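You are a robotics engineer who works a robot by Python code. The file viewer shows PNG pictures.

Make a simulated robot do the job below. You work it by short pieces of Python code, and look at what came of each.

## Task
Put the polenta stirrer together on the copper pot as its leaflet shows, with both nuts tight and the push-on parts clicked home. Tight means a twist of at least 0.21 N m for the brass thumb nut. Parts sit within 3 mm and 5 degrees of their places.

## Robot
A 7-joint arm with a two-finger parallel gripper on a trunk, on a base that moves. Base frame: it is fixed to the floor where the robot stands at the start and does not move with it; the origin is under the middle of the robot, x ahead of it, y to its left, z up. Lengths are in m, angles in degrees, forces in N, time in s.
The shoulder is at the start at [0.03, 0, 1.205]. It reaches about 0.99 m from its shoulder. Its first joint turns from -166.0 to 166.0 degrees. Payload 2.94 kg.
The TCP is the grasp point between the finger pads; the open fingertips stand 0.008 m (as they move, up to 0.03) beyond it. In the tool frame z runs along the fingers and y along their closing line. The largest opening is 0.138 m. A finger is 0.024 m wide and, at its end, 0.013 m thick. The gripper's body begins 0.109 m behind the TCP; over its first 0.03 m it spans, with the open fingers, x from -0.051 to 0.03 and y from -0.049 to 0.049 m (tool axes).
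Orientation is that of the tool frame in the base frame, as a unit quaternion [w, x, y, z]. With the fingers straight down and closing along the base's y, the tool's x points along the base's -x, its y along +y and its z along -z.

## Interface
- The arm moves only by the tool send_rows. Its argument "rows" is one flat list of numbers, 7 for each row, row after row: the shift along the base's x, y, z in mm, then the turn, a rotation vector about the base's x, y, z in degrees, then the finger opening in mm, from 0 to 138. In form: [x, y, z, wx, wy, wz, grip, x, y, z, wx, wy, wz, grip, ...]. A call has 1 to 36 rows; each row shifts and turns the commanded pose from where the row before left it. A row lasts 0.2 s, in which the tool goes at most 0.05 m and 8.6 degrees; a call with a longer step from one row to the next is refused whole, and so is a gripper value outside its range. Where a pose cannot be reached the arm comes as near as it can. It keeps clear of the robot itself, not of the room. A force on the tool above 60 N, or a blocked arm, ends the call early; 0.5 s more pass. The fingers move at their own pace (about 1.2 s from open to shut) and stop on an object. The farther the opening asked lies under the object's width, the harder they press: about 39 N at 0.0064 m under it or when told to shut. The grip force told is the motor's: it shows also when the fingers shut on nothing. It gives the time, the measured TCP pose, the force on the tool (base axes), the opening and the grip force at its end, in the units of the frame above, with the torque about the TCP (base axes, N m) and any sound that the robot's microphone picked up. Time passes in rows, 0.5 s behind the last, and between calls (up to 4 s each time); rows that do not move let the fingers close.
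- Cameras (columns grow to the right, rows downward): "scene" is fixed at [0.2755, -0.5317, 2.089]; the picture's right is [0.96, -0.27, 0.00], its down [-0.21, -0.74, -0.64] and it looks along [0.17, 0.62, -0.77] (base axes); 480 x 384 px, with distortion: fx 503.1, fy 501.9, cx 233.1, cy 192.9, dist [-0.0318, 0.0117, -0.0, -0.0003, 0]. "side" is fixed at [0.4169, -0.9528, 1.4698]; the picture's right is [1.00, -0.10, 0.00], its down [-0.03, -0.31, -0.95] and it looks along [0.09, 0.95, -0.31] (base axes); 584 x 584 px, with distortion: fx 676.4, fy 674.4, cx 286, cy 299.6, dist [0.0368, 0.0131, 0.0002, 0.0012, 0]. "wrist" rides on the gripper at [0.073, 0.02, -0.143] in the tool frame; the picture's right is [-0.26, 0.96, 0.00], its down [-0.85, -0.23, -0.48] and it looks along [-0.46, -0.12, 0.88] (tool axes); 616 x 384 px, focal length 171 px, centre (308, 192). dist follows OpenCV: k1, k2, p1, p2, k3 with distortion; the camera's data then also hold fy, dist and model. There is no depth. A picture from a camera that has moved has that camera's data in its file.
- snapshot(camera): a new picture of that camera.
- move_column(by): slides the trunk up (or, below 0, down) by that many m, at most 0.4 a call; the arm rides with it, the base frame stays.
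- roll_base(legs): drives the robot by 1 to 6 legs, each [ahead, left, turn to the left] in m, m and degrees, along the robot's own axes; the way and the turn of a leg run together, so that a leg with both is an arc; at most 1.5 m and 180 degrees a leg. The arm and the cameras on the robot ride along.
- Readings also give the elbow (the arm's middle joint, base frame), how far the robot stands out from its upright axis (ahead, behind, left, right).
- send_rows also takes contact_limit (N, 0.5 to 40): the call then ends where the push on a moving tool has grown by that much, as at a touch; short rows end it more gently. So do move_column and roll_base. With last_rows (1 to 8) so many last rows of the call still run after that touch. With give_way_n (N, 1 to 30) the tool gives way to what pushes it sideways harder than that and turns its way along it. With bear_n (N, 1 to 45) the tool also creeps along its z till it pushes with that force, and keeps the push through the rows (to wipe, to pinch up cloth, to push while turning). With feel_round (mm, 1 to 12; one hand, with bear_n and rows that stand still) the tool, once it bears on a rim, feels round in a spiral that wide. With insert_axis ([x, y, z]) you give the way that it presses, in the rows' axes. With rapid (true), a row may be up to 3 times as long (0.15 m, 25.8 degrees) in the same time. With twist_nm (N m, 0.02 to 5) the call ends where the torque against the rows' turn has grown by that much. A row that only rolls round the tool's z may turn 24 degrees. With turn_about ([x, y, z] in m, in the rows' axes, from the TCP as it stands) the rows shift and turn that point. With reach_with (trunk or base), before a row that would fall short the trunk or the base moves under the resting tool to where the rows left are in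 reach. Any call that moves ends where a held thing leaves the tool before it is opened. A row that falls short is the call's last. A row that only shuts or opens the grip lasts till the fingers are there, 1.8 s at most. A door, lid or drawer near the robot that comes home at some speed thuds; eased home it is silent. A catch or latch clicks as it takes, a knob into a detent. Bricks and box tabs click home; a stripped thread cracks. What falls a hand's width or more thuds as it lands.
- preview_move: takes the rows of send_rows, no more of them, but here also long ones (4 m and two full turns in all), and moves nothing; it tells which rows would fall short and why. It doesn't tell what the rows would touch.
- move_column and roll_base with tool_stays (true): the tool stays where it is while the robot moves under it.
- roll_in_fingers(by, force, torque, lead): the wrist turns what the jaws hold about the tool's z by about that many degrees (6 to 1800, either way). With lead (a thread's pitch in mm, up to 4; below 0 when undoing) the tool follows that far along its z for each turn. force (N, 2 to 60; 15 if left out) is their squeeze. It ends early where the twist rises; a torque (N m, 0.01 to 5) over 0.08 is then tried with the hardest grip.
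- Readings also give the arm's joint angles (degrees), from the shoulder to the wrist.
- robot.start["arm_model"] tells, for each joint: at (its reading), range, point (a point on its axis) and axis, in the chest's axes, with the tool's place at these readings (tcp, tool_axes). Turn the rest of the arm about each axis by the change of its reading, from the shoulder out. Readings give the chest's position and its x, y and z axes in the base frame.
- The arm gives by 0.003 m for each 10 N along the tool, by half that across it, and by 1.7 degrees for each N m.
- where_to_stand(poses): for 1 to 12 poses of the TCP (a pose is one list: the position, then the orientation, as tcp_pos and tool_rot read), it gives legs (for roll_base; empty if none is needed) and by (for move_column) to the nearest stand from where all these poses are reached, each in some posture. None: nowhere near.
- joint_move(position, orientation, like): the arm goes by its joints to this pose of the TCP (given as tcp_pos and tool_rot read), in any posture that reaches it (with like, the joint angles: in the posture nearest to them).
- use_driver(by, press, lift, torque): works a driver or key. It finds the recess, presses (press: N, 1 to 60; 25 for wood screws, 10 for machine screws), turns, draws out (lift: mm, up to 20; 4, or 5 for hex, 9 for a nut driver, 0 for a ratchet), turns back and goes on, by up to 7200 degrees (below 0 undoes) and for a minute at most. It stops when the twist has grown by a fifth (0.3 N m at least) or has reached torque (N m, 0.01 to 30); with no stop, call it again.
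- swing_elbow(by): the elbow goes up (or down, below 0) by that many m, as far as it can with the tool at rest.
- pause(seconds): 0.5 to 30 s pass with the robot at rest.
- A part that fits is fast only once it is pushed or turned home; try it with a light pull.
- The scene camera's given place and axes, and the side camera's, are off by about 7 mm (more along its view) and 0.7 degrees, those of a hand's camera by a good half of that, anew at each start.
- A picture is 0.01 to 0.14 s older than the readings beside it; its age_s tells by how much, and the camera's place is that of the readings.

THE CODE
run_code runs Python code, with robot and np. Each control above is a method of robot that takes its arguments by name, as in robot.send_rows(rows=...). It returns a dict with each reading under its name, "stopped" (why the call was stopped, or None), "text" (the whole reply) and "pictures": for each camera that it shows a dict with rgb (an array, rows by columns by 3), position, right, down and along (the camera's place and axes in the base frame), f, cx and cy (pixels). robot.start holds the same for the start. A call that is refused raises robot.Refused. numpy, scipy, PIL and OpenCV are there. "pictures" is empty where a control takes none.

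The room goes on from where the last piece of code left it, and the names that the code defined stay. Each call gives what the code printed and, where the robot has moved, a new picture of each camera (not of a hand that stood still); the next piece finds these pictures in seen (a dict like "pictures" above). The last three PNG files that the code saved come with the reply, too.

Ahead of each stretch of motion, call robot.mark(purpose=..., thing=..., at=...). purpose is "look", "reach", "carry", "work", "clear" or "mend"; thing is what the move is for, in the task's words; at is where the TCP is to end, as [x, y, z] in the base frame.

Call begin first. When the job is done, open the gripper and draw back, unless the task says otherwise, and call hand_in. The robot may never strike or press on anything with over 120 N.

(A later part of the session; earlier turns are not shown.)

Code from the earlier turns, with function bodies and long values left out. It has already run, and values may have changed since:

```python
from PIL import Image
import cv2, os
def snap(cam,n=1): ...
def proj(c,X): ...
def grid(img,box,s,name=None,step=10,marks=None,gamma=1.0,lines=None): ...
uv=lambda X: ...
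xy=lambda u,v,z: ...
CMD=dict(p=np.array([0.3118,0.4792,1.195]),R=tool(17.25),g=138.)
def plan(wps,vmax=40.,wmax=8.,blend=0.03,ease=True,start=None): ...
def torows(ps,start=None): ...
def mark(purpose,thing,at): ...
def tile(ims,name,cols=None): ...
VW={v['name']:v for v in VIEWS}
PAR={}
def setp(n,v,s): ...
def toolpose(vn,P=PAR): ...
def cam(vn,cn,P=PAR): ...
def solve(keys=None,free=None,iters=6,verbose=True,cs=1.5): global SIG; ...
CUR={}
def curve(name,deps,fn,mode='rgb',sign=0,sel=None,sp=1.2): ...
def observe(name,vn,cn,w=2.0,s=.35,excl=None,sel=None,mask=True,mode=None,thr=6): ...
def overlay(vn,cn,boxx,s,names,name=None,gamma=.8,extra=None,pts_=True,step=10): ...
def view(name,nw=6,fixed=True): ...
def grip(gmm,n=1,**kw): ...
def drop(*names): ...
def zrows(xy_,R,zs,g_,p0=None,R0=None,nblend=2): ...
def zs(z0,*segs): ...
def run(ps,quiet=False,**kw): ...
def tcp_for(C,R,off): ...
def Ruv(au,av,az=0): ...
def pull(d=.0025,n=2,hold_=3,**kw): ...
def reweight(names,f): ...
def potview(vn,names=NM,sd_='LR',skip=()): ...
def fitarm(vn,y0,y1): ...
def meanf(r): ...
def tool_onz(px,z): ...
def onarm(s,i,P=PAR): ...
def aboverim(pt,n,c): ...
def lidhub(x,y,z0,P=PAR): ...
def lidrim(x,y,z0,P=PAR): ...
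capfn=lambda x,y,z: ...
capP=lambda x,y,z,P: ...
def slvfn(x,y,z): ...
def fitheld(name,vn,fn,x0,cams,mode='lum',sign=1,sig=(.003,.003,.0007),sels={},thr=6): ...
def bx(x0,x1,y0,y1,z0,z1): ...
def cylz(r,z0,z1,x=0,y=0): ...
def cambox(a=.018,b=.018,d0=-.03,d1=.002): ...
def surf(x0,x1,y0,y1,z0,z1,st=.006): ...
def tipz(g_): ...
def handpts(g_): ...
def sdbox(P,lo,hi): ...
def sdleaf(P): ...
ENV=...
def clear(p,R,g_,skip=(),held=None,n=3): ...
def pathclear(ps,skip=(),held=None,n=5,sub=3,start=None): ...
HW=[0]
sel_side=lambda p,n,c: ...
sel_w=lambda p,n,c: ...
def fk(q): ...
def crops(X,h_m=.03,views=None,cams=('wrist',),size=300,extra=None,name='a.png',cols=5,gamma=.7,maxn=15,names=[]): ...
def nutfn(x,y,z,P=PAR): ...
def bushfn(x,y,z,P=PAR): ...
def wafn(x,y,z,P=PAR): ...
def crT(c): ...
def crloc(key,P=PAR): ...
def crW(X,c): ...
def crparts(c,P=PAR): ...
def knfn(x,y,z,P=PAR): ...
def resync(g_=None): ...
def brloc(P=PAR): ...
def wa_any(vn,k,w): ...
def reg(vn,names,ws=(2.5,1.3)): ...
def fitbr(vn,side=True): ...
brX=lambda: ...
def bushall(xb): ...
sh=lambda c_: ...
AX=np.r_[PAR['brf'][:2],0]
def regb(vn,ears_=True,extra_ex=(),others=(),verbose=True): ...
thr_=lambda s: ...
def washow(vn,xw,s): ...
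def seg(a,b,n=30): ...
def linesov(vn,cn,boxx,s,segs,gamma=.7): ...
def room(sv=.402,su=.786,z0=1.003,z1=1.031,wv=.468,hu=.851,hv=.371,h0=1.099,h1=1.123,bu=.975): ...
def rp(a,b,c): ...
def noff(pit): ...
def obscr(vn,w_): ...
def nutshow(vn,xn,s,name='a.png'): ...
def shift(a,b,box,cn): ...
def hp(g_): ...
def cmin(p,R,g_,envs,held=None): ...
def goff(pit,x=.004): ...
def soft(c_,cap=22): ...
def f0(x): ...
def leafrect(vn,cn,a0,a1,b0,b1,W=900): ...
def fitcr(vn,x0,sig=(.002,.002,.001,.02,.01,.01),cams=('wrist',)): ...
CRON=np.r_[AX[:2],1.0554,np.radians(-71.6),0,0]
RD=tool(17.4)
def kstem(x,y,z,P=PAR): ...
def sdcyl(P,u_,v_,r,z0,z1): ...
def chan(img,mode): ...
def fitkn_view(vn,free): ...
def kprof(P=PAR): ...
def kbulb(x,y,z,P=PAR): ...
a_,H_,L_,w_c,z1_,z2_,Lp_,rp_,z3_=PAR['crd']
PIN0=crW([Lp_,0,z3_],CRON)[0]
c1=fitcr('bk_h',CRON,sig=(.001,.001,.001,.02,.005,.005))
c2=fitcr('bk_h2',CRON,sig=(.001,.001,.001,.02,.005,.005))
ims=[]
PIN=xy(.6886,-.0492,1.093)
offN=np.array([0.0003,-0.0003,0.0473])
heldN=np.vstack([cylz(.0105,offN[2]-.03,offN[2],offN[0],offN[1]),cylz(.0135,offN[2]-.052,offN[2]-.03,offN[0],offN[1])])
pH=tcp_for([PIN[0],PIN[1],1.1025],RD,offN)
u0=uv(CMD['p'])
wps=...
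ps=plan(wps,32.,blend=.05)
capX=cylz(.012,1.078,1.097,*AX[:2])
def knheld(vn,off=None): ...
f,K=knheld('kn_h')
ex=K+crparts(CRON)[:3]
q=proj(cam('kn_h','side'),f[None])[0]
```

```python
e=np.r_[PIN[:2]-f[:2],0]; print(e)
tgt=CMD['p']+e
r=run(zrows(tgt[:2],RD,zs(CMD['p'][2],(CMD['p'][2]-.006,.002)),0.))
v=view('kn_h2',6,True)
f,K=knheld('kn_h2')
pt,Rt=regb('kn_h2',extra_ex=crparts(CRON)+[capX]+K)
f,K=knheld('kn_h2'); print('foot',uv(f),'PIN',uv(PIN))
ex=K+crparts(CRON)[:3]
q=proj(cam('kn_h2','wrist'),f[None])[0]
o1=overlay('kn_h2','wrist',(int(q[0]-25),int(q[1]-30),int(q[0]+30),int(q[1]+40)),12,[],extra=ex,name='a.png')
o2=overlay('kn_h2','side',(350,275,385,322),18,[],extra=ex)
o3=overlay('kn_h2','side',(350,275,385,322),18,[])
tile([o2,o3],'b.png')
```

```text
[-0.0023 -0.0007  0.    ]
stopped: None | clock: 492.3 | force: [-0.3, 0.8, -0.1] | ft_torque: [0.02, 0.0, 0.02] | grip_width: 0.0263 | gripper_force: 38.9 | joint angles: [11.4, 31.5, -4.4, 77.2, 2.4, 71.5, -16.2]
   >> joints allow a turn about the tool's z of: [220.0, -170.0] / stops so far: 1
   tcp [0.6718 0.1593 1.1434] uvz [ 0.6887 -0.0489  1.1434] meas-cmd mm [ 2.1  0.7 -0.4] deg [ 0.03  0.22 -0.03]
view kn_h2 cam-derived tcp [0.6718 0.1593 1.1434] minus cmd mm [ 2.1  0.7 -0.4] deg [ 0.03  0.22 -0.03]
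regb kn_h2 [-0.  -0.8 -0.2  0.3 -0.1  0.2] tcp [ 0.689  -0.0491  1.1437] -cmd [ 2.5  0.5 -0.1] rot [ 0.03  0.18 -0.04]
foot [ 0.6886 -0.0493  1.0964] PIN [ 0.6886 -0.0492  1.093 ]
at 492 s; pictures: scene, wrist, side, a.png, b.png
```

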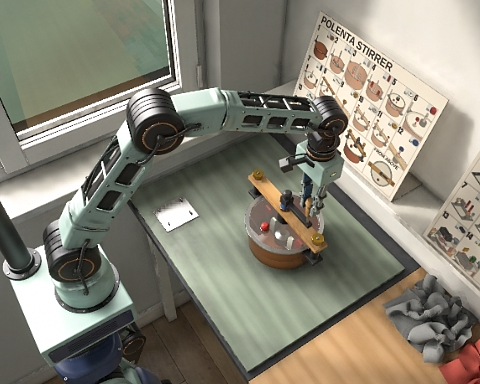

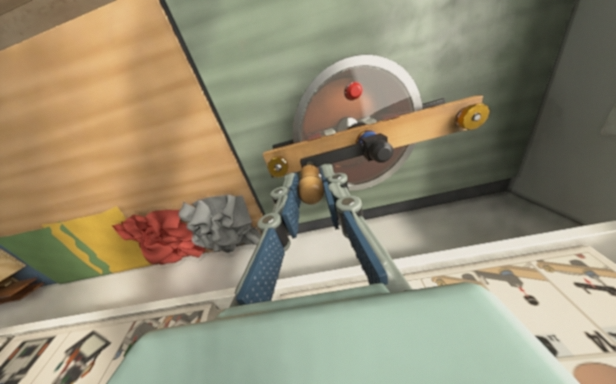

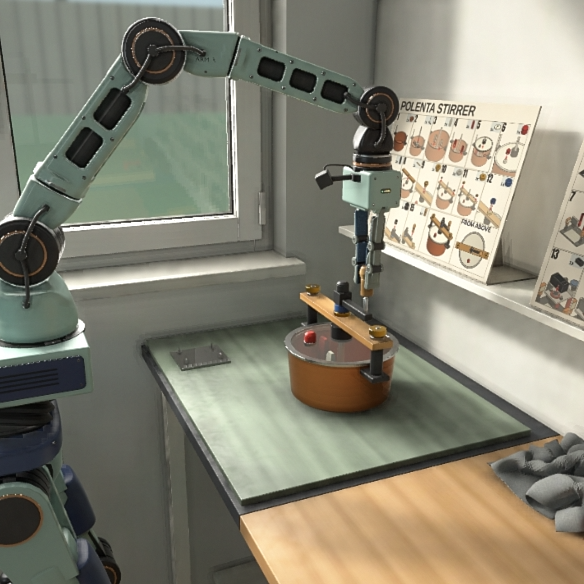

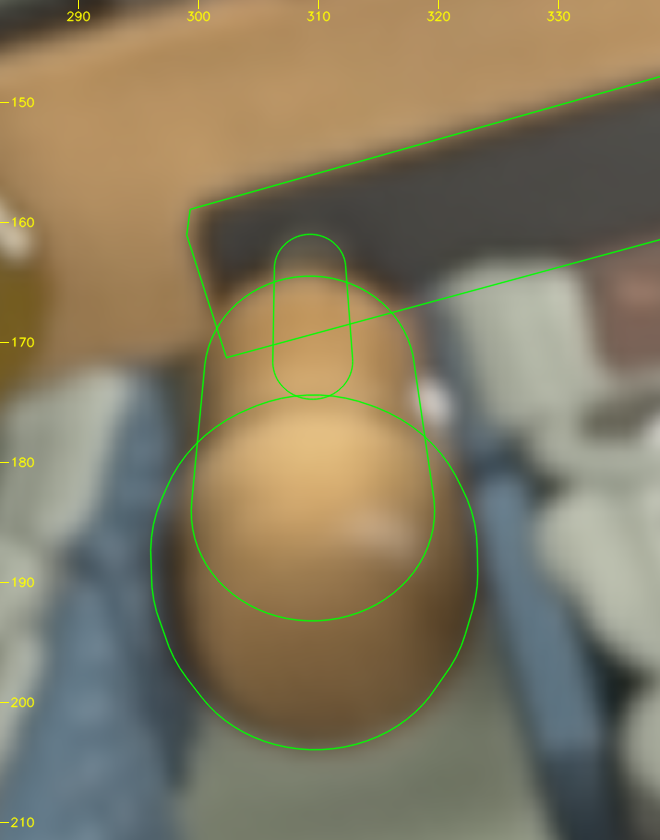

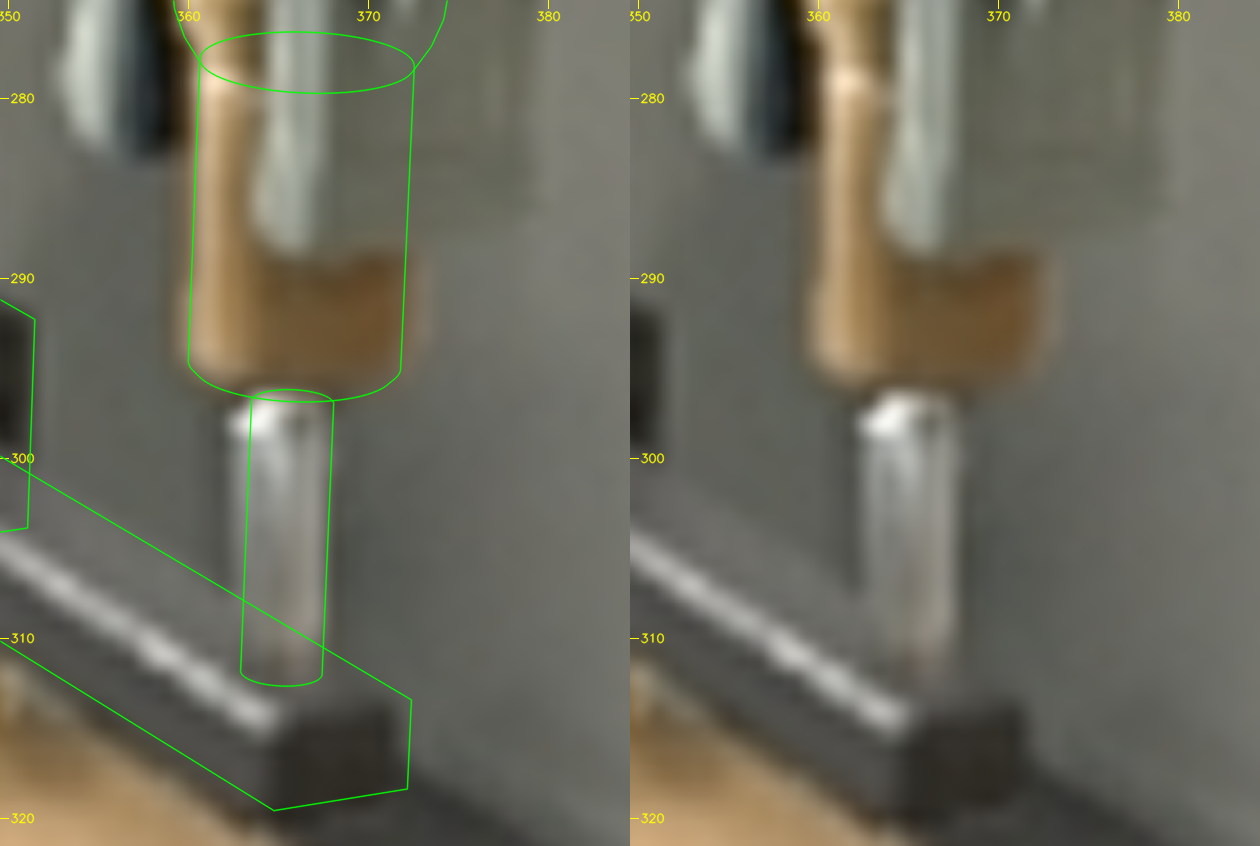

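```python
S=snap('side',8)['mean']
np.set_printoptions(linewidth=220)
x0=356
print(np.arange(x0,x0+21))
for y in (290,291,292,293,294,299,301,303,305):
    print(y,np.round(S[y,x0:x0+21].mean(1)).astype(int))
print('R-B')
for y in (290,291,292,293,294):
    print(y,np.round(S[y,x0:x0+21,0]-S[y,x0:x0+21,2]).astype(int))
c=cam('kn_h2','side')
print('model pin',proj(c,np.array([PIN-[0,0,.003],PIN-[0,0,.012]])),'foot',proj(c,np.array([f+[0,0,.004],f])))
c3=fitcr('kn_h2',CRON,sig=(.0005,.0005,.0005,.02,.003,.003))
for w_ in(1.3,):
    c_=crparts(PAR['ch']); observe('chh','kn_h2','wrist',w_,excl=[c_[1],capX]); observe('cha','kn_h2','wrist',w_,excl=[c_[0],c_[2]]+K)
    solve(iters=4,free=['ch'],verbose=False)
print(uv(PAR['ch'][:3]),np.degrees(PAR['ch'][3:]),uv(crW([Lp_,0,z3_],PAR['ch'])[0]))
o1=overlay('kn_h2','wrist',(290,125,400,185),9,['chh','cha'],name='a.png')
drop('chh','cha','chp')
```

```text
[356 357 358 359 360 361 362 363 364 365 366 367 368 369 370 371 372 373 374 375 376]
290 [ 73  75  73  69  96 137 108  86  66  56  57  51  50  50  51  54  69  91  87  87  89]
291 [ 73  74  72  70 114 139 111  89  67  57  60  56  53  52  56  60  72  90  85  87  88]
292 [ 73  73  71  70 116 141 113  91  71  63  62  60  59  58  60  61  74  90  86  87  89]
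293 [ 73  72  71  71 117 144 115  94  74  64  63  61  60  59  59  60  76  92  84  86  88]
294 [ 73  72  72  72 112 144 119  96  73  64  64  63  60  60  59  64  78  83  82  83  85]
299 [ 72  73  73  72  71  63  64 134 168 156 106 115  78  66  70  73  73  74  76  78  80]
301 [ 72  73  73  73  71  64  66 122 122 152 127 122  73  64  68  69  70  72  75  77  78]
303 [ 75  74  74  73  72  65  66 110 113 123 121 123  66  63  66  67  69  72  74  75  79]
305 [ 87  85  82  78  70  64  64 100 101 104 112 114  60  57  63  65  66  70  73  75  77]
R-B
290 [ 5  5  8 20 45 70 78 68 53 44 40 39 41 44 47 47 39 24 13  9  8]
291 [ 5  6  9 22 48 73 79 70 57 49 46 46 48 50 52 51 42 26 14  8  8]
292 [ 5  5  9 24 50 74 80 70 58 51 49 50 51 53 54 52 42 26 13  8  8]
293 [ 5  5  9 24 49 73 79 71 59 52 51 51 52 54 54 51 41 24 12  8  8]
294 [ 5  5  9 20 43 64 72 66 56 51 50 50 50 51 50 46 36 21 11  8  8]
model pin [[365.6607 298.4928]
 [365.4599 303.2917]] foot [[365.9239 292.9633]
 [365.8337 295.1111]]
crank [0.6869 0.036  1.0556] [-71.5284  -0.0276  -0.0564] in tool [0.0019 0.085  0.0882] [0.1 0.2 0.4 2.4 2.9 2.9]
[0.6869 0.036  1.0553] [-71.434   -0.0701   0.0355] [ 0.6886 -0.0486  1.093 ]
at 492 s; pictures: a.png
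```

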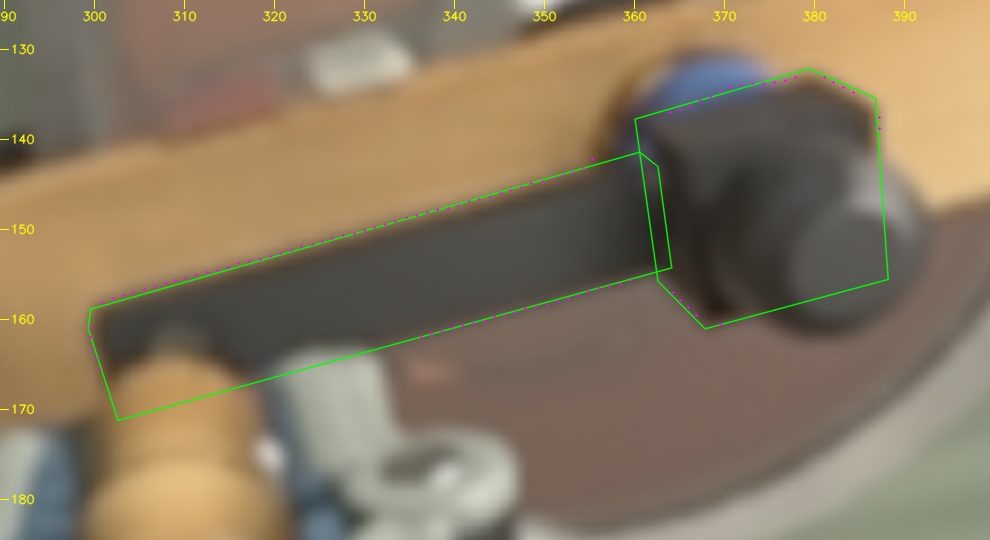

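```python
e=xy(-.0005,.0005,0)-xy(0,0,0)
tgt=CMD['p']+e; dz=CMD['p'][2]-f[2]
mark('work','wooden knob',[tgt[0],tgt[1],1.0647+dz])
r=run(zrows(tgt[:2],RD,zs(CMD['p'][2],(1.087+dz,.0014),(1.070+dz,.003),(1.060+dz,.0015)),0.),contact_limit=8)
print([l for l in r['text'].split('\n') if l.startswith(('heard','force','mean','stopped','tcp_pos'))])
v=view('kn_s',6,True)
f,K=knheld('kn_s')
pt,Rt=regb('kn_s',extra_ex=crparts(CRON)+[capX]+K)
f,K=knheld('kn_s'); print('foot',uv(f),'PIN',uv(PIN))
ex=K+crparts(CRON)[:3]
o2=overlay('kn_s','side',(330,270,390,330),11,[],extra=ex)
o3=overlay('kn_s','side',(330,270,390,330),11,[])
tile([o2,o3],'b.png')
```

```text
stopped: stopped in row 20: the force on the tool changed by as much as was asked; the commanded pose now lies on the row's line, as far along as the tool got | clock: 496.8 | force: [-0.3, 0.6, 2.4] | ft_torque: [0.1, 0.02, -0.01] | grip_width: 0.0263 | gripper_force: 38.9 | joint angles: [11.6, 32.6, -4.2, 80.5, 2.6, 67.2, -16.4]
   >> joints allow a turn about the tool's z of: [220.0, -190.0] / stops so far: 1 / stopped in row 20: the force on the tool changed by as much as was asked; the commanded pose now lies on the row's line, as far along as the tool got
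   tcp [0.6716 0.1581 1.1141] uvz [ 0.6882 -0.05    1.1141] meas-cmd mm [ 2.6 -0.9  0. ] deg [0.21 0.19 0.01]
['tcp_pos: [0.6696, 0.1581, 1.1136]', 'force: [-0.3, 0.6, 2.4]', "stopped in row 20: the force on the tool changed by as much as was asked; the commanded pose now lies on the row's line, as far along as the tool got"]
view kn_s cam-derived tcp [0.6716 0.1581 1.1141] minus cmd mm [ 2.6 -0.9  0. ] deg [0.21 0.19 0.01]
regb kn_s [ 0.3  0.2 -0.3 -0.7  0.4 -0.5] tcp [ 0.6876 -0.0494  1.1135] -cmd [ 1.9 -0.5 -0.5] rot [ 0.23  0.2  -0.01]
foot [ 0.6872 -0.0495  1.0662] PIN [ 0.6886 -0.0492  1.093 ]
at 497 s; pictures: scene, wrist, side, b.png
```

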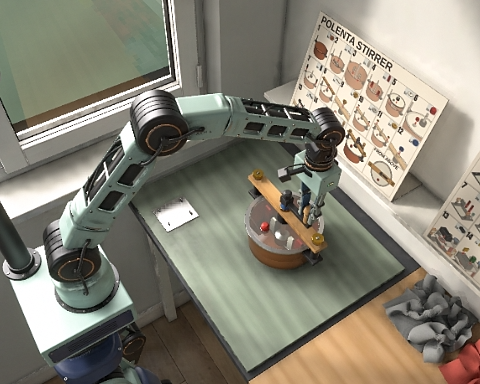

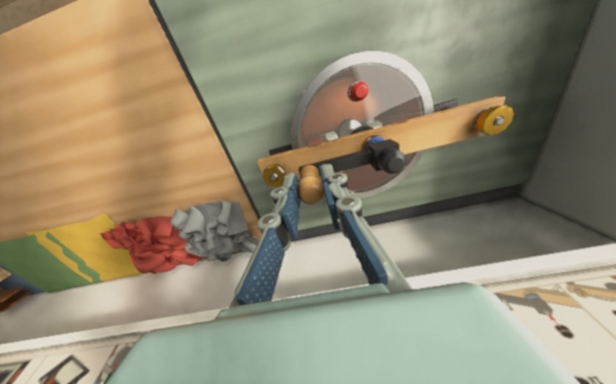

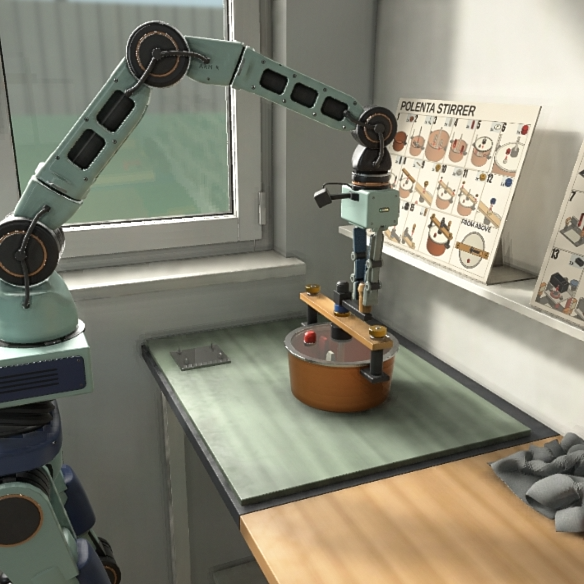

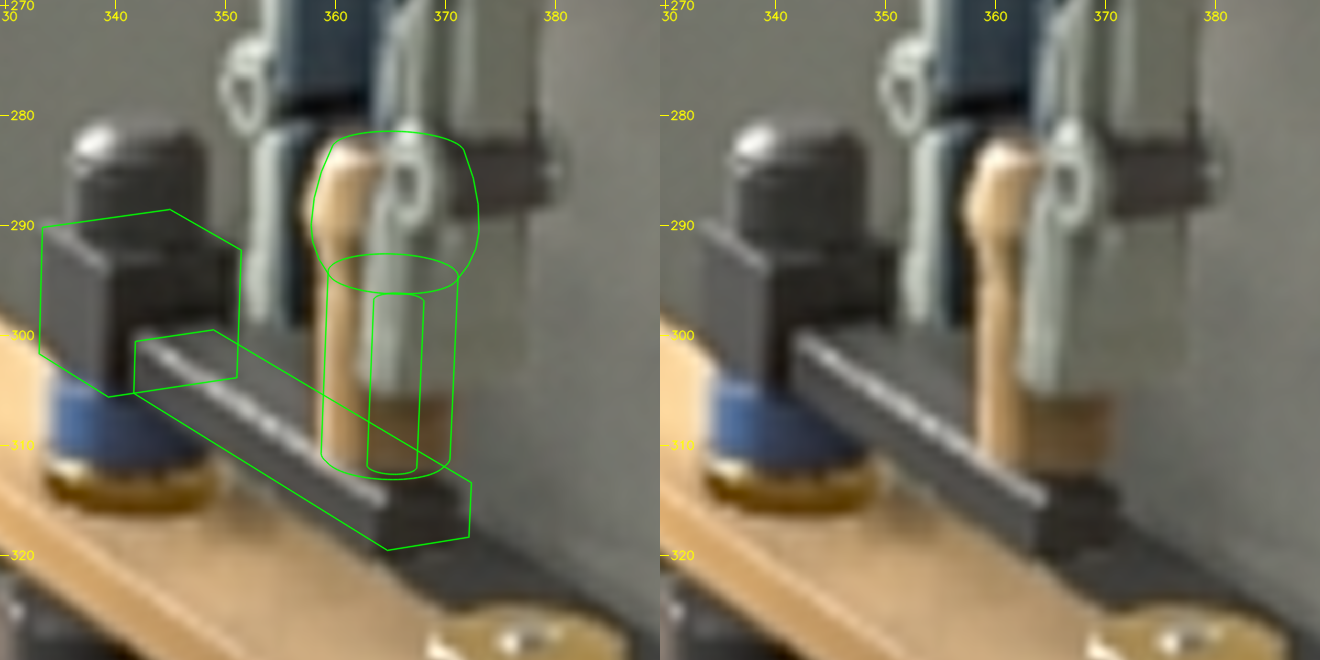

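```python
p0=CMD['p'].copy()
r=run(zrows(p0[:2],RD,zs(p0[2],(p0[2]-.0115,.0012)),0.),contact_limit=20)
print([l for l in r['text'].split('\n') if l.startswith(('heard','force','stopped','tcp_pos'))])
v=view('kn_s2',6,True)
f,K=knheld('kn_s2')
pt,Rt=regb('kn_s2',extra_ex=crparts(CRON)+[capX]+K)
f,K=knheld('kn_s2'); print('foot',uv(f),'PIN',uv(PIN))
ex=K+crparts(CRON)[:3]
o2=overlay('kn_s2','side',(330,270,390,330),11,[],extra=ex)
o3=overlay('kn_s2','side',(330,270,390,330),11,[])
tile([o2,o3],'b.png')
```

```text
stopped: None | clock: 499.1 | force: [-0.1, -2.1, 11.7] | ft_torque: [0.14, 0.08, 0.07] | grip_width: 0.0263 | gripper_force: 38.3 | joint angles: [11.7, 33.1, -4.2, 80.7, 2.7, 66.2, -16.6]
   >> joints allow a turn about the tool's z of: [220.0, -190.0] / heard: snap / stops so far: 1
   tcp [0.6724 0.1564 1.108 ] uvz [ 0.6884 -0.0518  1.108 ] meas-cmd mm [ 3.3 -2.5  5.4] deg [ 0.28  0.02 -0.03]
['tcp_pos: [0.6712, 0.1556, 1.1072]', 'force: [-0.1, -2.1, 11.7]', 'heard: snap']
view kn_s2 cam-derived tcp [0.6724 0.1564 1.108 ] minus cmd mm [ 3.3 -2.5  5.4] deg [ 0.28  0.02 -0.03]
regb kn_s2 [ 0.8 -0.4  0.  -0.2  0.8 -0.3] tcp [ 0.6884 -0.0509  1.1077] -cmd [ 3.1 -1.7  5.2] rot [ 0.32  0.   -0.03]
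foot [ 0.6882 -0.051   1.0604] PIN [ 0.6886 -0.0492  1.093 ]
at 499 s; pictures: scene, wrist, side, b.png
```

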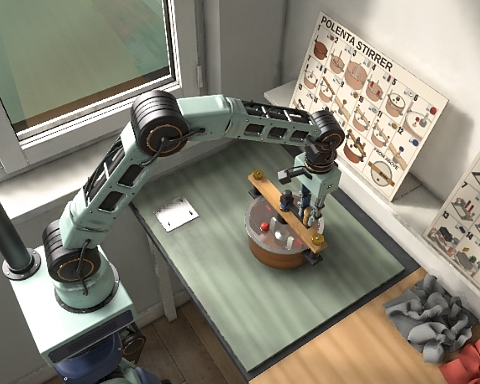

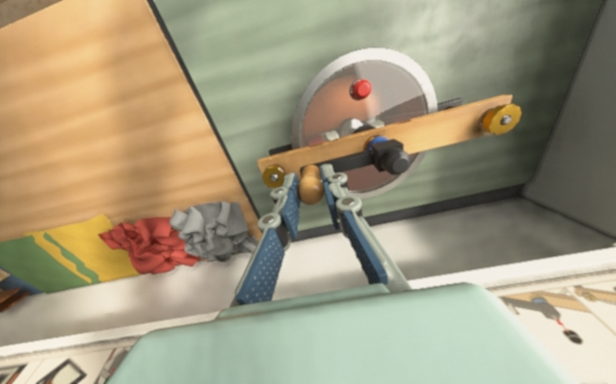

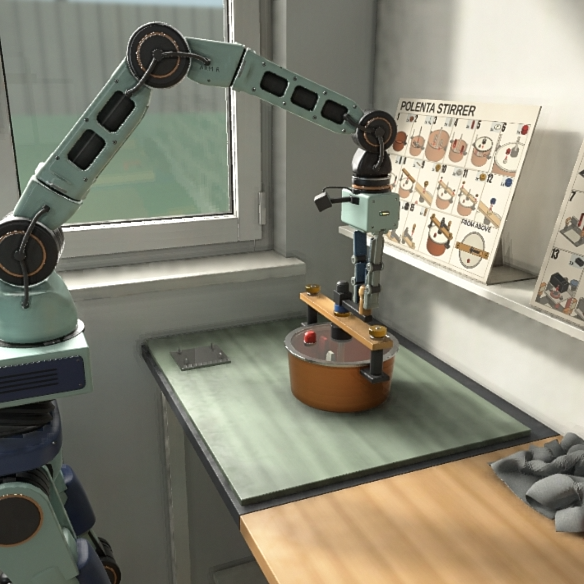

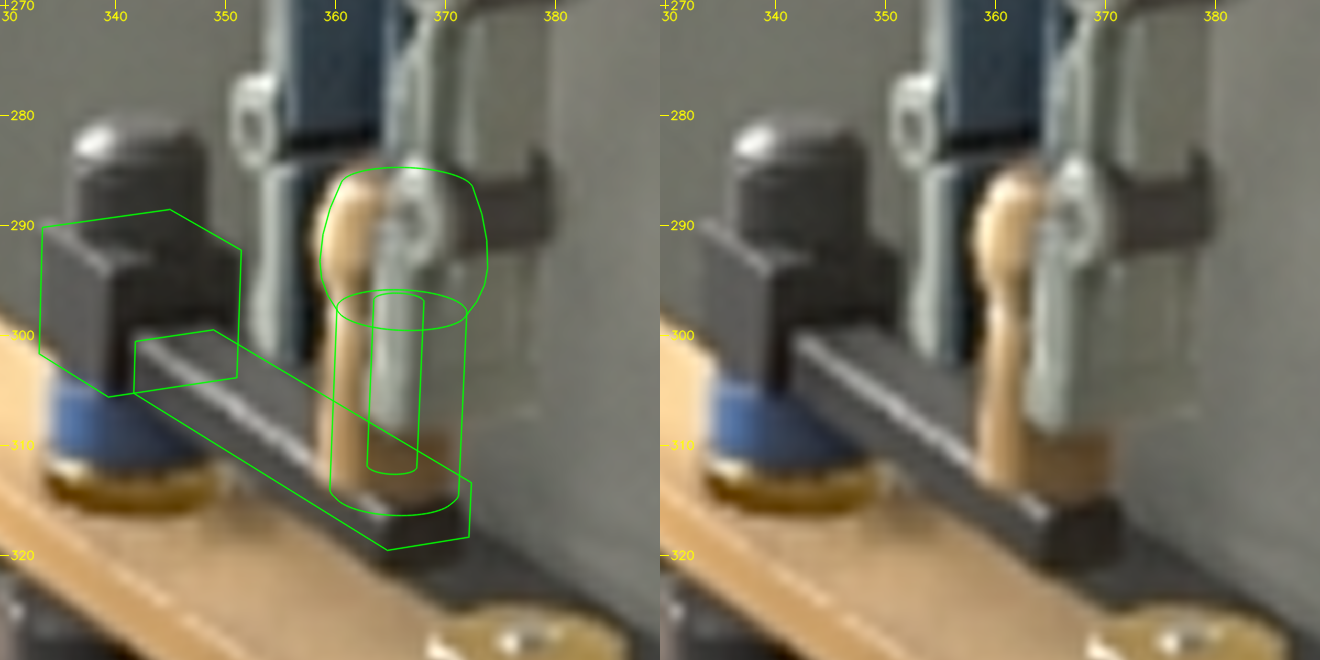

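```python
p0=CMD['p'].copy(); zrestN=1.1122
rows=zrows(p0[:2],RD,zs(p0[2],(zrestN,.0035),(zrestN+.0035,.0018)),0.)
rows+= [rows[-1]]*3
r=run(rows)
print([l for l in r['text'].split('\n') if l.startswith(('heard','force','mean','stopped','tcp_pos'))])
v=view('kn_p',6,True)
f,K=knheld('kn_p')
pt,Rt=regb('kn_p',extra_ex=crparts(CRON)+[capX]+K)
f,K=knheld('kn_p'); print('foot',uv(f),'PIN',uv(PIN))
ex=K+crparts(CRON)[:3]
o2=overlay('kn_p','side',(330,270,390,330),11,[],extra=ex)
o3=overlay('kn_p','side',(330,270,390,330),11,[])
tile([o2,o3],'b.png')
```

```text
stopped: None | clock: 500.7 | force: [-0.2, -0.2, -4.7] | ft_torque: [-0.34, -0.11, 0.05] | grip_width: 0.0263 | gripper_force: 39.1 | joint angles: [11.1, 32.6, -4.5, 80.5, 1.9, 67.0, -15.8]
   >> mean force: [-0.14, -0.47, -4.31] / joints allow a turn about the tool's z of: [220.0, -190.0] / stops so far: 1
   tcp [0.6724 0.1575 1.1136] uvz [ 0.6887 -0.0507  1.1136] meas-cmd mm [ 3.3 -1.4 -2.1] deg [-0.64  0.02  0.08]
['tcp_pos: [0.6706, 0.157, 1.1141]', 'force: [-0.2, -0.2, -4.7]', 'mean force: [-0.14, -0.47, -4.31]']
view kn_p cam-derived tcp [0.6724 0.1575 1.1136] minus cmd mm [ 3.3 -1.4 -2.1] deg [-0.64  0.02  0.08]
regb kn_p [ 1.5  0.1 -1.6 -0.5  0.7 -0.1] tcp [ 0.6885 -0.0498  1.1135] -cmd [ 2.8 -0.6 -2.2] rot [-0.56  0.02 -0.01]
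foot [ 0.688  -0.0506  1.0662] PIN [ 0.6886 -0.0492  1.093 ]
at 501 s; pictures: scene, wrist, side, b.png
```

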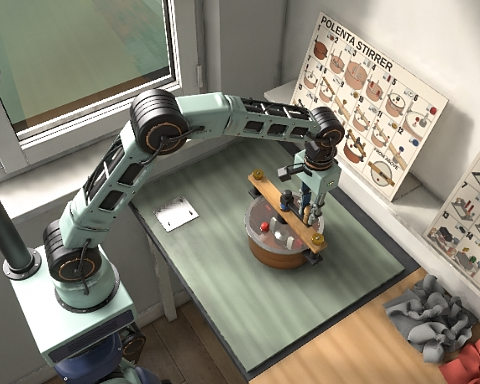

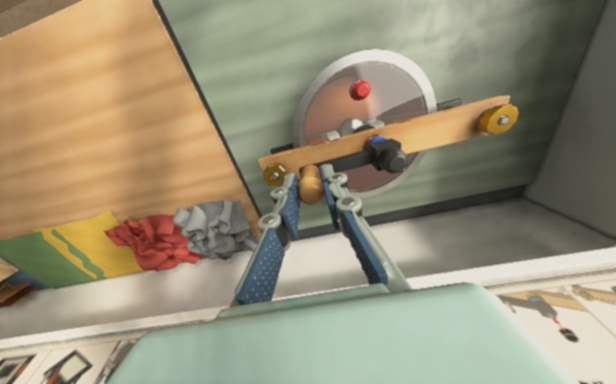

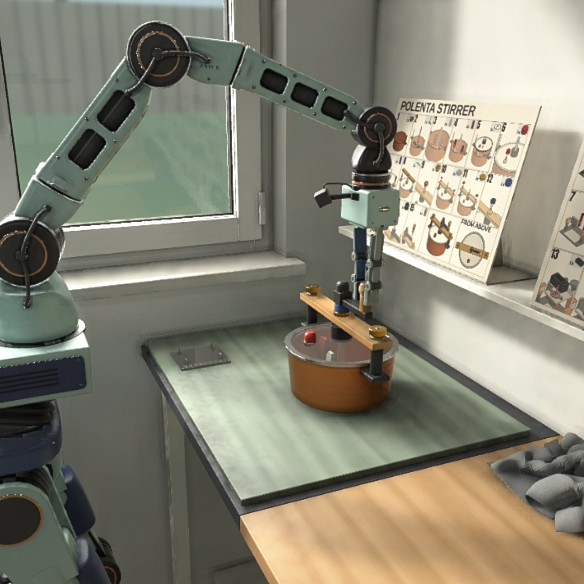

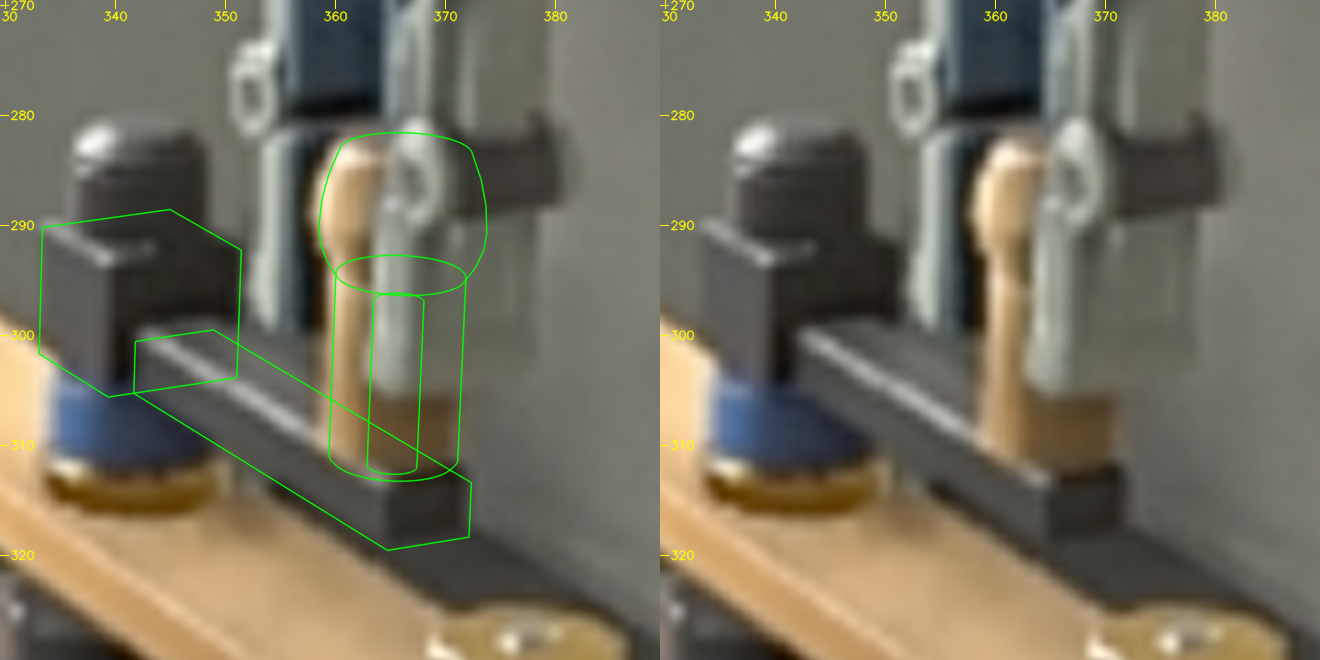

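```python
_p=uv(PIN)
ENV['knob']=lambda P:sdcyl(P,_p[0],_p[1],.0135,1.064,1.118)
pset=np.r_[CMD['p'][:2],zrestN-.0003]
st=dict(p=pset,R=RD,g=44.)
us=uv(pset)
wpsE=[(pset+[0,0,.062],RD,50.),(xy(.57,-.045,1.225),RD,70.)]
HW[0]=0
psE=plan(wpsE,30.,blend=.03,start=st)
print(len(psE),pathclear(psE,start=st,n=8))
for p in psE: print(uv(p[0]),p[2])
print(robot.preview_move(rows=torows(psE))['text'][:300])
```

```text
8 [(7.9, 0, 'tips', 'knob'), (8.0, 0, 'knuck', 'knob'), (17.2, 0, 'tips', 'crank'), (22.5, 0, 'knuck', 'crank'), (27.9, 0, 'knuck', 'blk'), (32.4, 0, 'tips', 'nutR'), (32.8, 0, 'tips', 'postR'), (34.1, 0, 'knuck', 'shaft')]
[ 0.686  -0.0484  1.1239] 45.16510644929093
[ 0.6859 -0.0484  1.148 ] 47.49531934787279
[ 0.6775 -0.0481  1.1726] 50.66532756485157
[ 0.6546 -0.0475  1.1877] 55.414194478747675
[ 0.627  -0.0467  1.1999] 60.16306139264378
[ 0.5995 -0.0459  1.212 ] 64.91192830653989
[ 0.5798 -0.0453  1.2207] 68.30397610217996
[ 0.57  -0.045  1.225] 70.0
every row is in reach
at 501 s; pictures: scene, wrist, side
```

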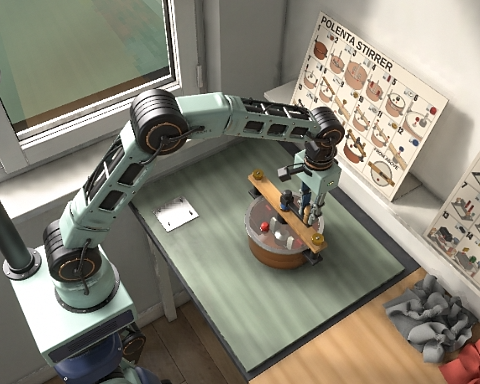

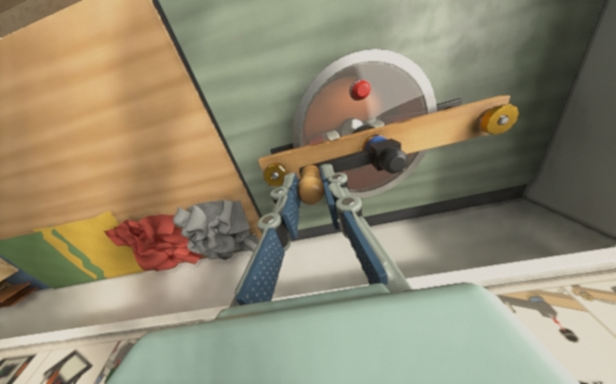

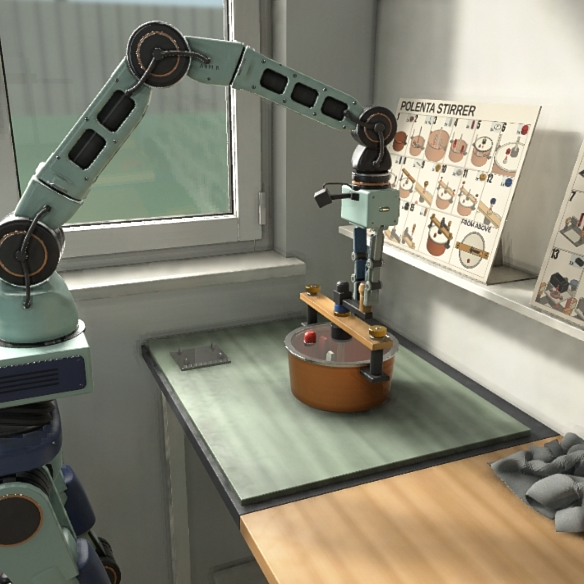

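```python
r=run(zrows(pset[:2],RD,zs(CMD['p'][2],(pset[2],.002)),0.))
mark('clear','wooden knob',xy(.57,-.045,1.225))
r=grip(44.)
psE=plan(wpsE,30.,blend=.03)
pc=pathclear(psE); assert pc[0][0]>5
r=run(psE)
print([l for l in r['text'].split('\n') if l.startswith(('heard','force','mean','stopped','tcp_pos'))])
v=view('fin',8,True)
S=snap('side',8)['mean']; C=snap('scene',8)['mean']
Image.fromarray(grid(S,(270,262,420,420),7,None,20)).save('a.png')
Image.fromarray(grid(C,(235,160,340,280),9,None,20)).save('b.png')
Image.fromarray(grid(S,(360,92,550,290),6,None,50)).save('c.png')
```

```text
stopped: None | clock: 501.4 | force: [1.2, -1.8, 0.2] | ft_torque: [-0.06, 0.0, -0.03] | grip_width: 0.0263 | gripper_force: 39.0 | joint angles: [11.4, 32.9, -4.3, 80.4, 2.4, 67.0, -16.2]
   >> joints allow a turn about the tool's z of: [220.0, -190.0] / stops so far: 1
   tcp [0.6726 0.1581 1.1117] uvz [ 0.6891 -0.0502  1.1117] meas-cmd mm [ 3.5 -0.8 -0.2] deg [-0.07  0.23 -0.02]
stopped: None | clock: 502.2 | force: [0.9, 0.0, -0.1] | ft_torque: [0.0, 0.02, 0.0] | grip_width: 0.044 | gripper_force: 0.0 | joint angles: [11.4, 32.9, -4.3, 80.5, 2.5, 66.8, -16.3]
   >> mean force: [-0.09, -0.46, 0.3] / joints allow a turn about the tool's z of: [220.0, -190.0] / stops so far: 1
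   tcp [0.6715 0.1582 1.1108] uvz [ 0.6881 -0.0498  1.1108] meas-cmd mm [ 2.4 -0.7 -1.1] deg [-0.05  0.21  0.07]
stopped: None | clock: 504.8 | force: [-0.8, 0.2, -0.6] | ft_torque: [0.04, 0.0, 0.01] | grip_width: 0.0702 | gripper_force: 0.0 | joint angles: [13.0, 10.5, -5.5, 94.5, 1.1, 75.2, -18.9]
   >> joints allow a turn about the tool's z of: [190.0, -160.0] / stops so far: 1
   tcp [0.5602 0.1261 1.2257] uvz [ 0.5722 -0.0472  1.2257] meas-cmd mm [ 2.8 -1.4  0.7] deg [0.   0.1  0.03]
['tcp_pos: [0.5585, 0.1253, 1.2238]', 'force: [-0.8, 0.2, -0.6]']
view fin cam-derived tcp [0.5602 0.1261 1.2257] minus cmd mm [ 2.8 -1.4  0.7] deg [0.   0.1  0.03]
at 505 s; pictures: scene, wrist, side, a.png, b.png, c.png
```

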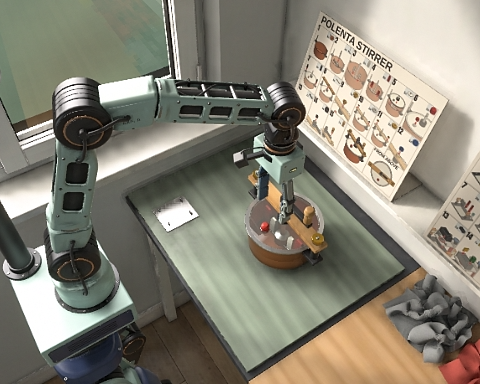

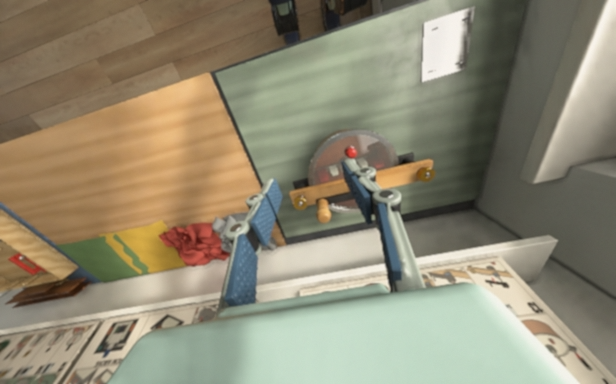

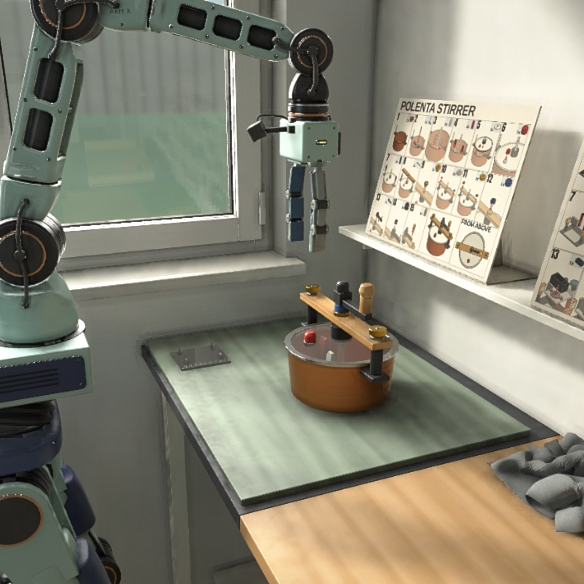

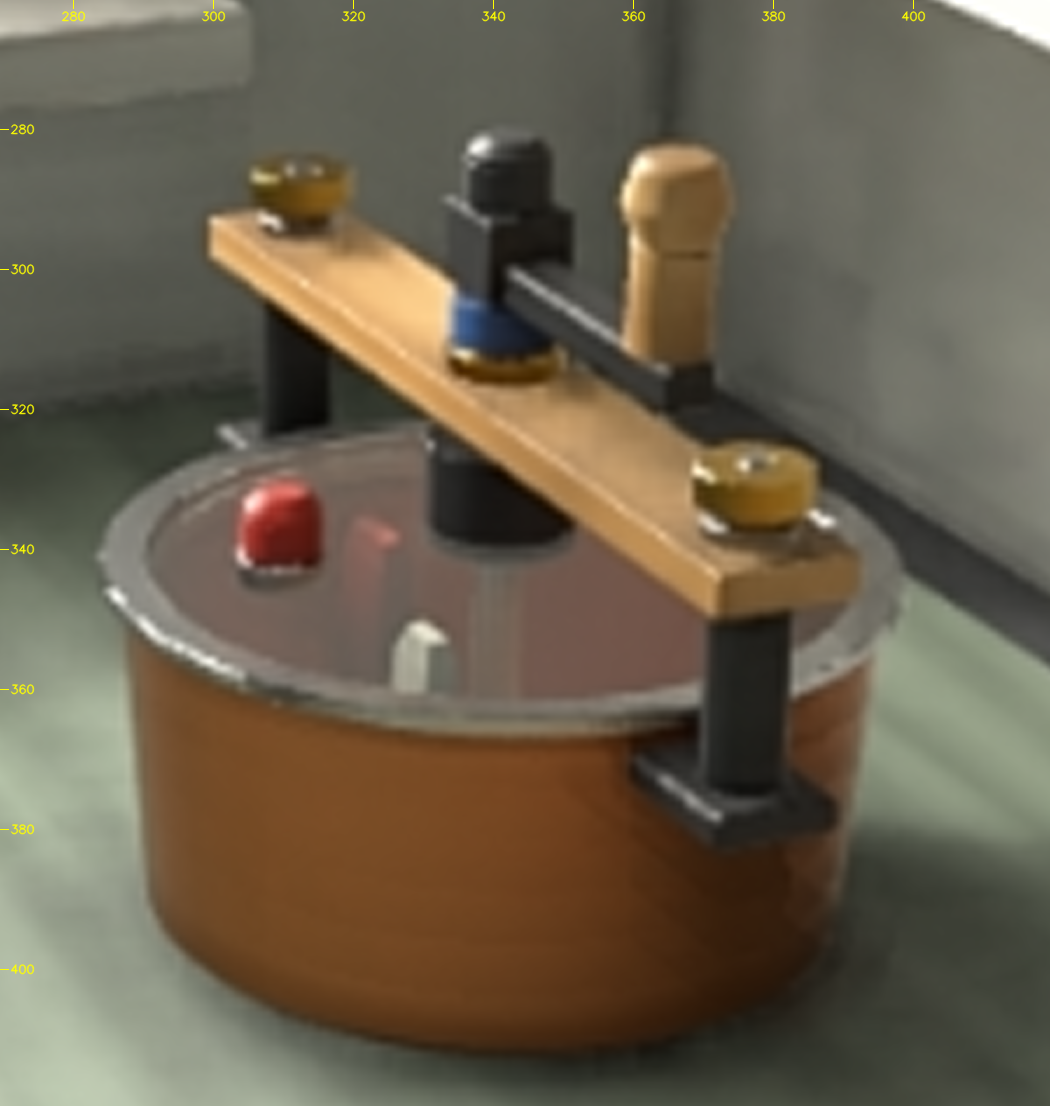

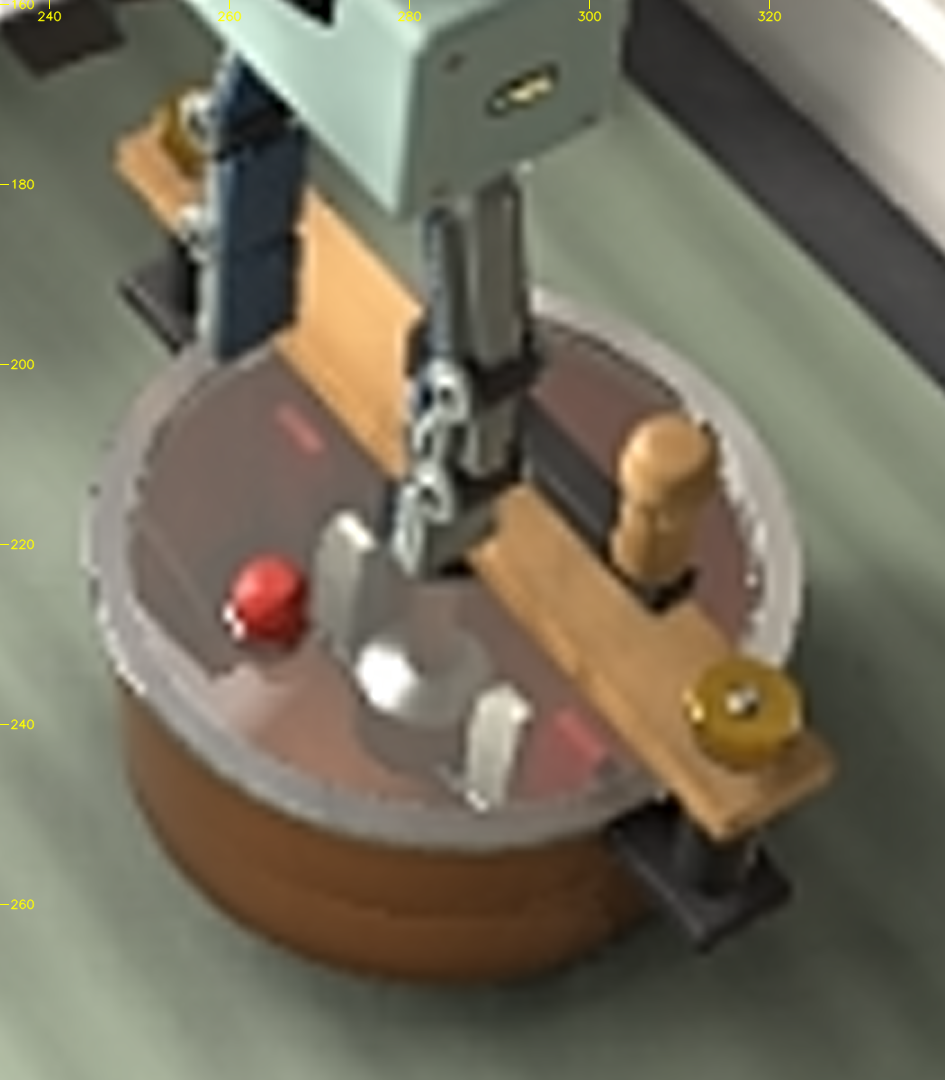

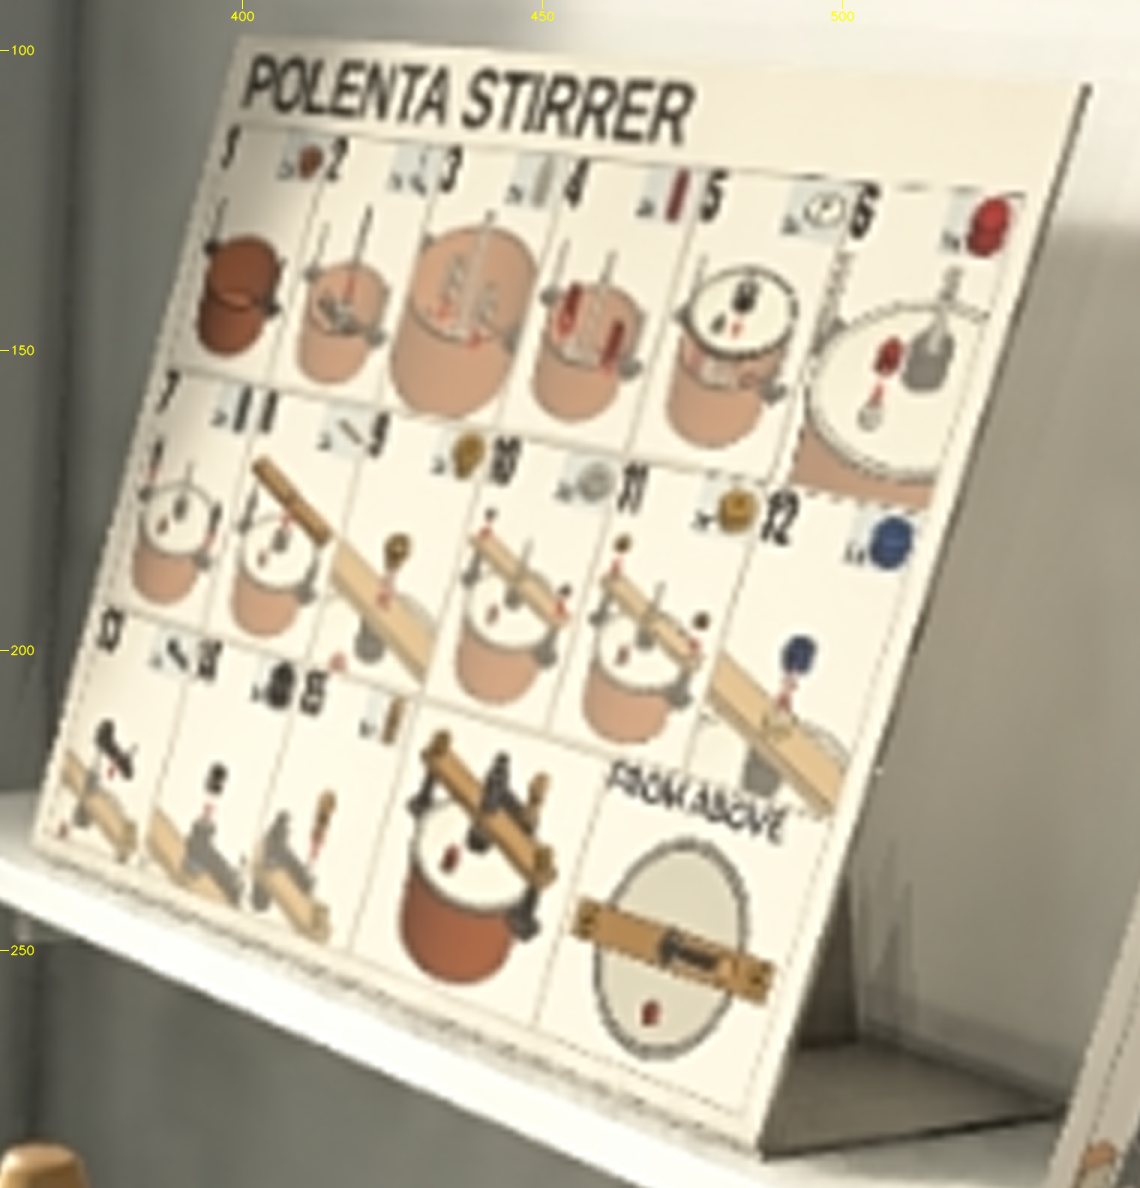

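```python
setp('kf',[PIN[0],PIN[1],1.0647],.003)
curve('kst2',['kf'],lambda P:kstem(*P['kf'],P),'org',0); curve('kbu2',['kf'],lambda P:kbulb(*P['kf'],P),'org',0)
for w_ in (2,1.3):
    for cn in ('side','scene'):
        observe('kbu2','fin',cn,w_,excl=[CUR['kst2']['fn'](PAR)],thr=3,mask=False)
    observe('kst2','fin','side',w_,excl=[CUR['kbu2']['fn'](PAR),crparts(CRON)[1]],thr=3,mask=False)
    solve(iters=4,free=['kf'],verbose=False)
kf=PAR['kf']; print('knob foot',uv(kf),'crank arm top',CRON[2]+z2_,'az',np.degrees(np.arctan2(kf[1]-AX[1],kf[0]-AX[0])),'radius',np.hypot(*(kf[:2]-AX[:2])))
for nm,b in (('cap',(332,278,353,300)),('collar',(332,303,350,318)),('nutR',(366,322,390,342)),('nutL',(302,281,322,298)),('pot',(286,365,350,415))):
    print(nm,shift('kn_pre' if nm!='pot' else 'bk_h','fin',b,'side'))
o2=overlay('fin','side',(328,270,388,330),11,['kst2','kbu2'],extra=crparts(CRON)[:2]+[cylz(.012,1.0784,1.0965,*AX[:2])])
A=robot.start['pictures']['scene']['rgb']; B=VW['fin']['scene']['mean'].astype(np.uint8)
A2=robot.start['pictures']['side']['rgb']; B2=VW['fin']['side']['mean'].astype(np.uint8)
Image.fromarray(o2).save('a.png')
tile([cv2.resize(np.asarray(A,np.uint8),None,fx=1.6,fy=1.6),cv2.resize(B,None,fx=1.6,fy=1.6)],'b.png')
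tile([np.asarray(A2,np.uint8),B2],'c.png')
```

```text
knob foot [ 0.6881 -0.0488  1.0664] crank arm top 1.0647402188200512 az -72.04855723781128 radius 0.08444824408395789
cap [ 0.0264 -0.0312]
collar [0.1177 0.0009]
nutR [ 0.0271 -0.0188]
nutL [-0.0294 -0.0186]
pot [-0.0021 -0.0235]
at 505 s; pictures: a.png, b.png, c.png
```

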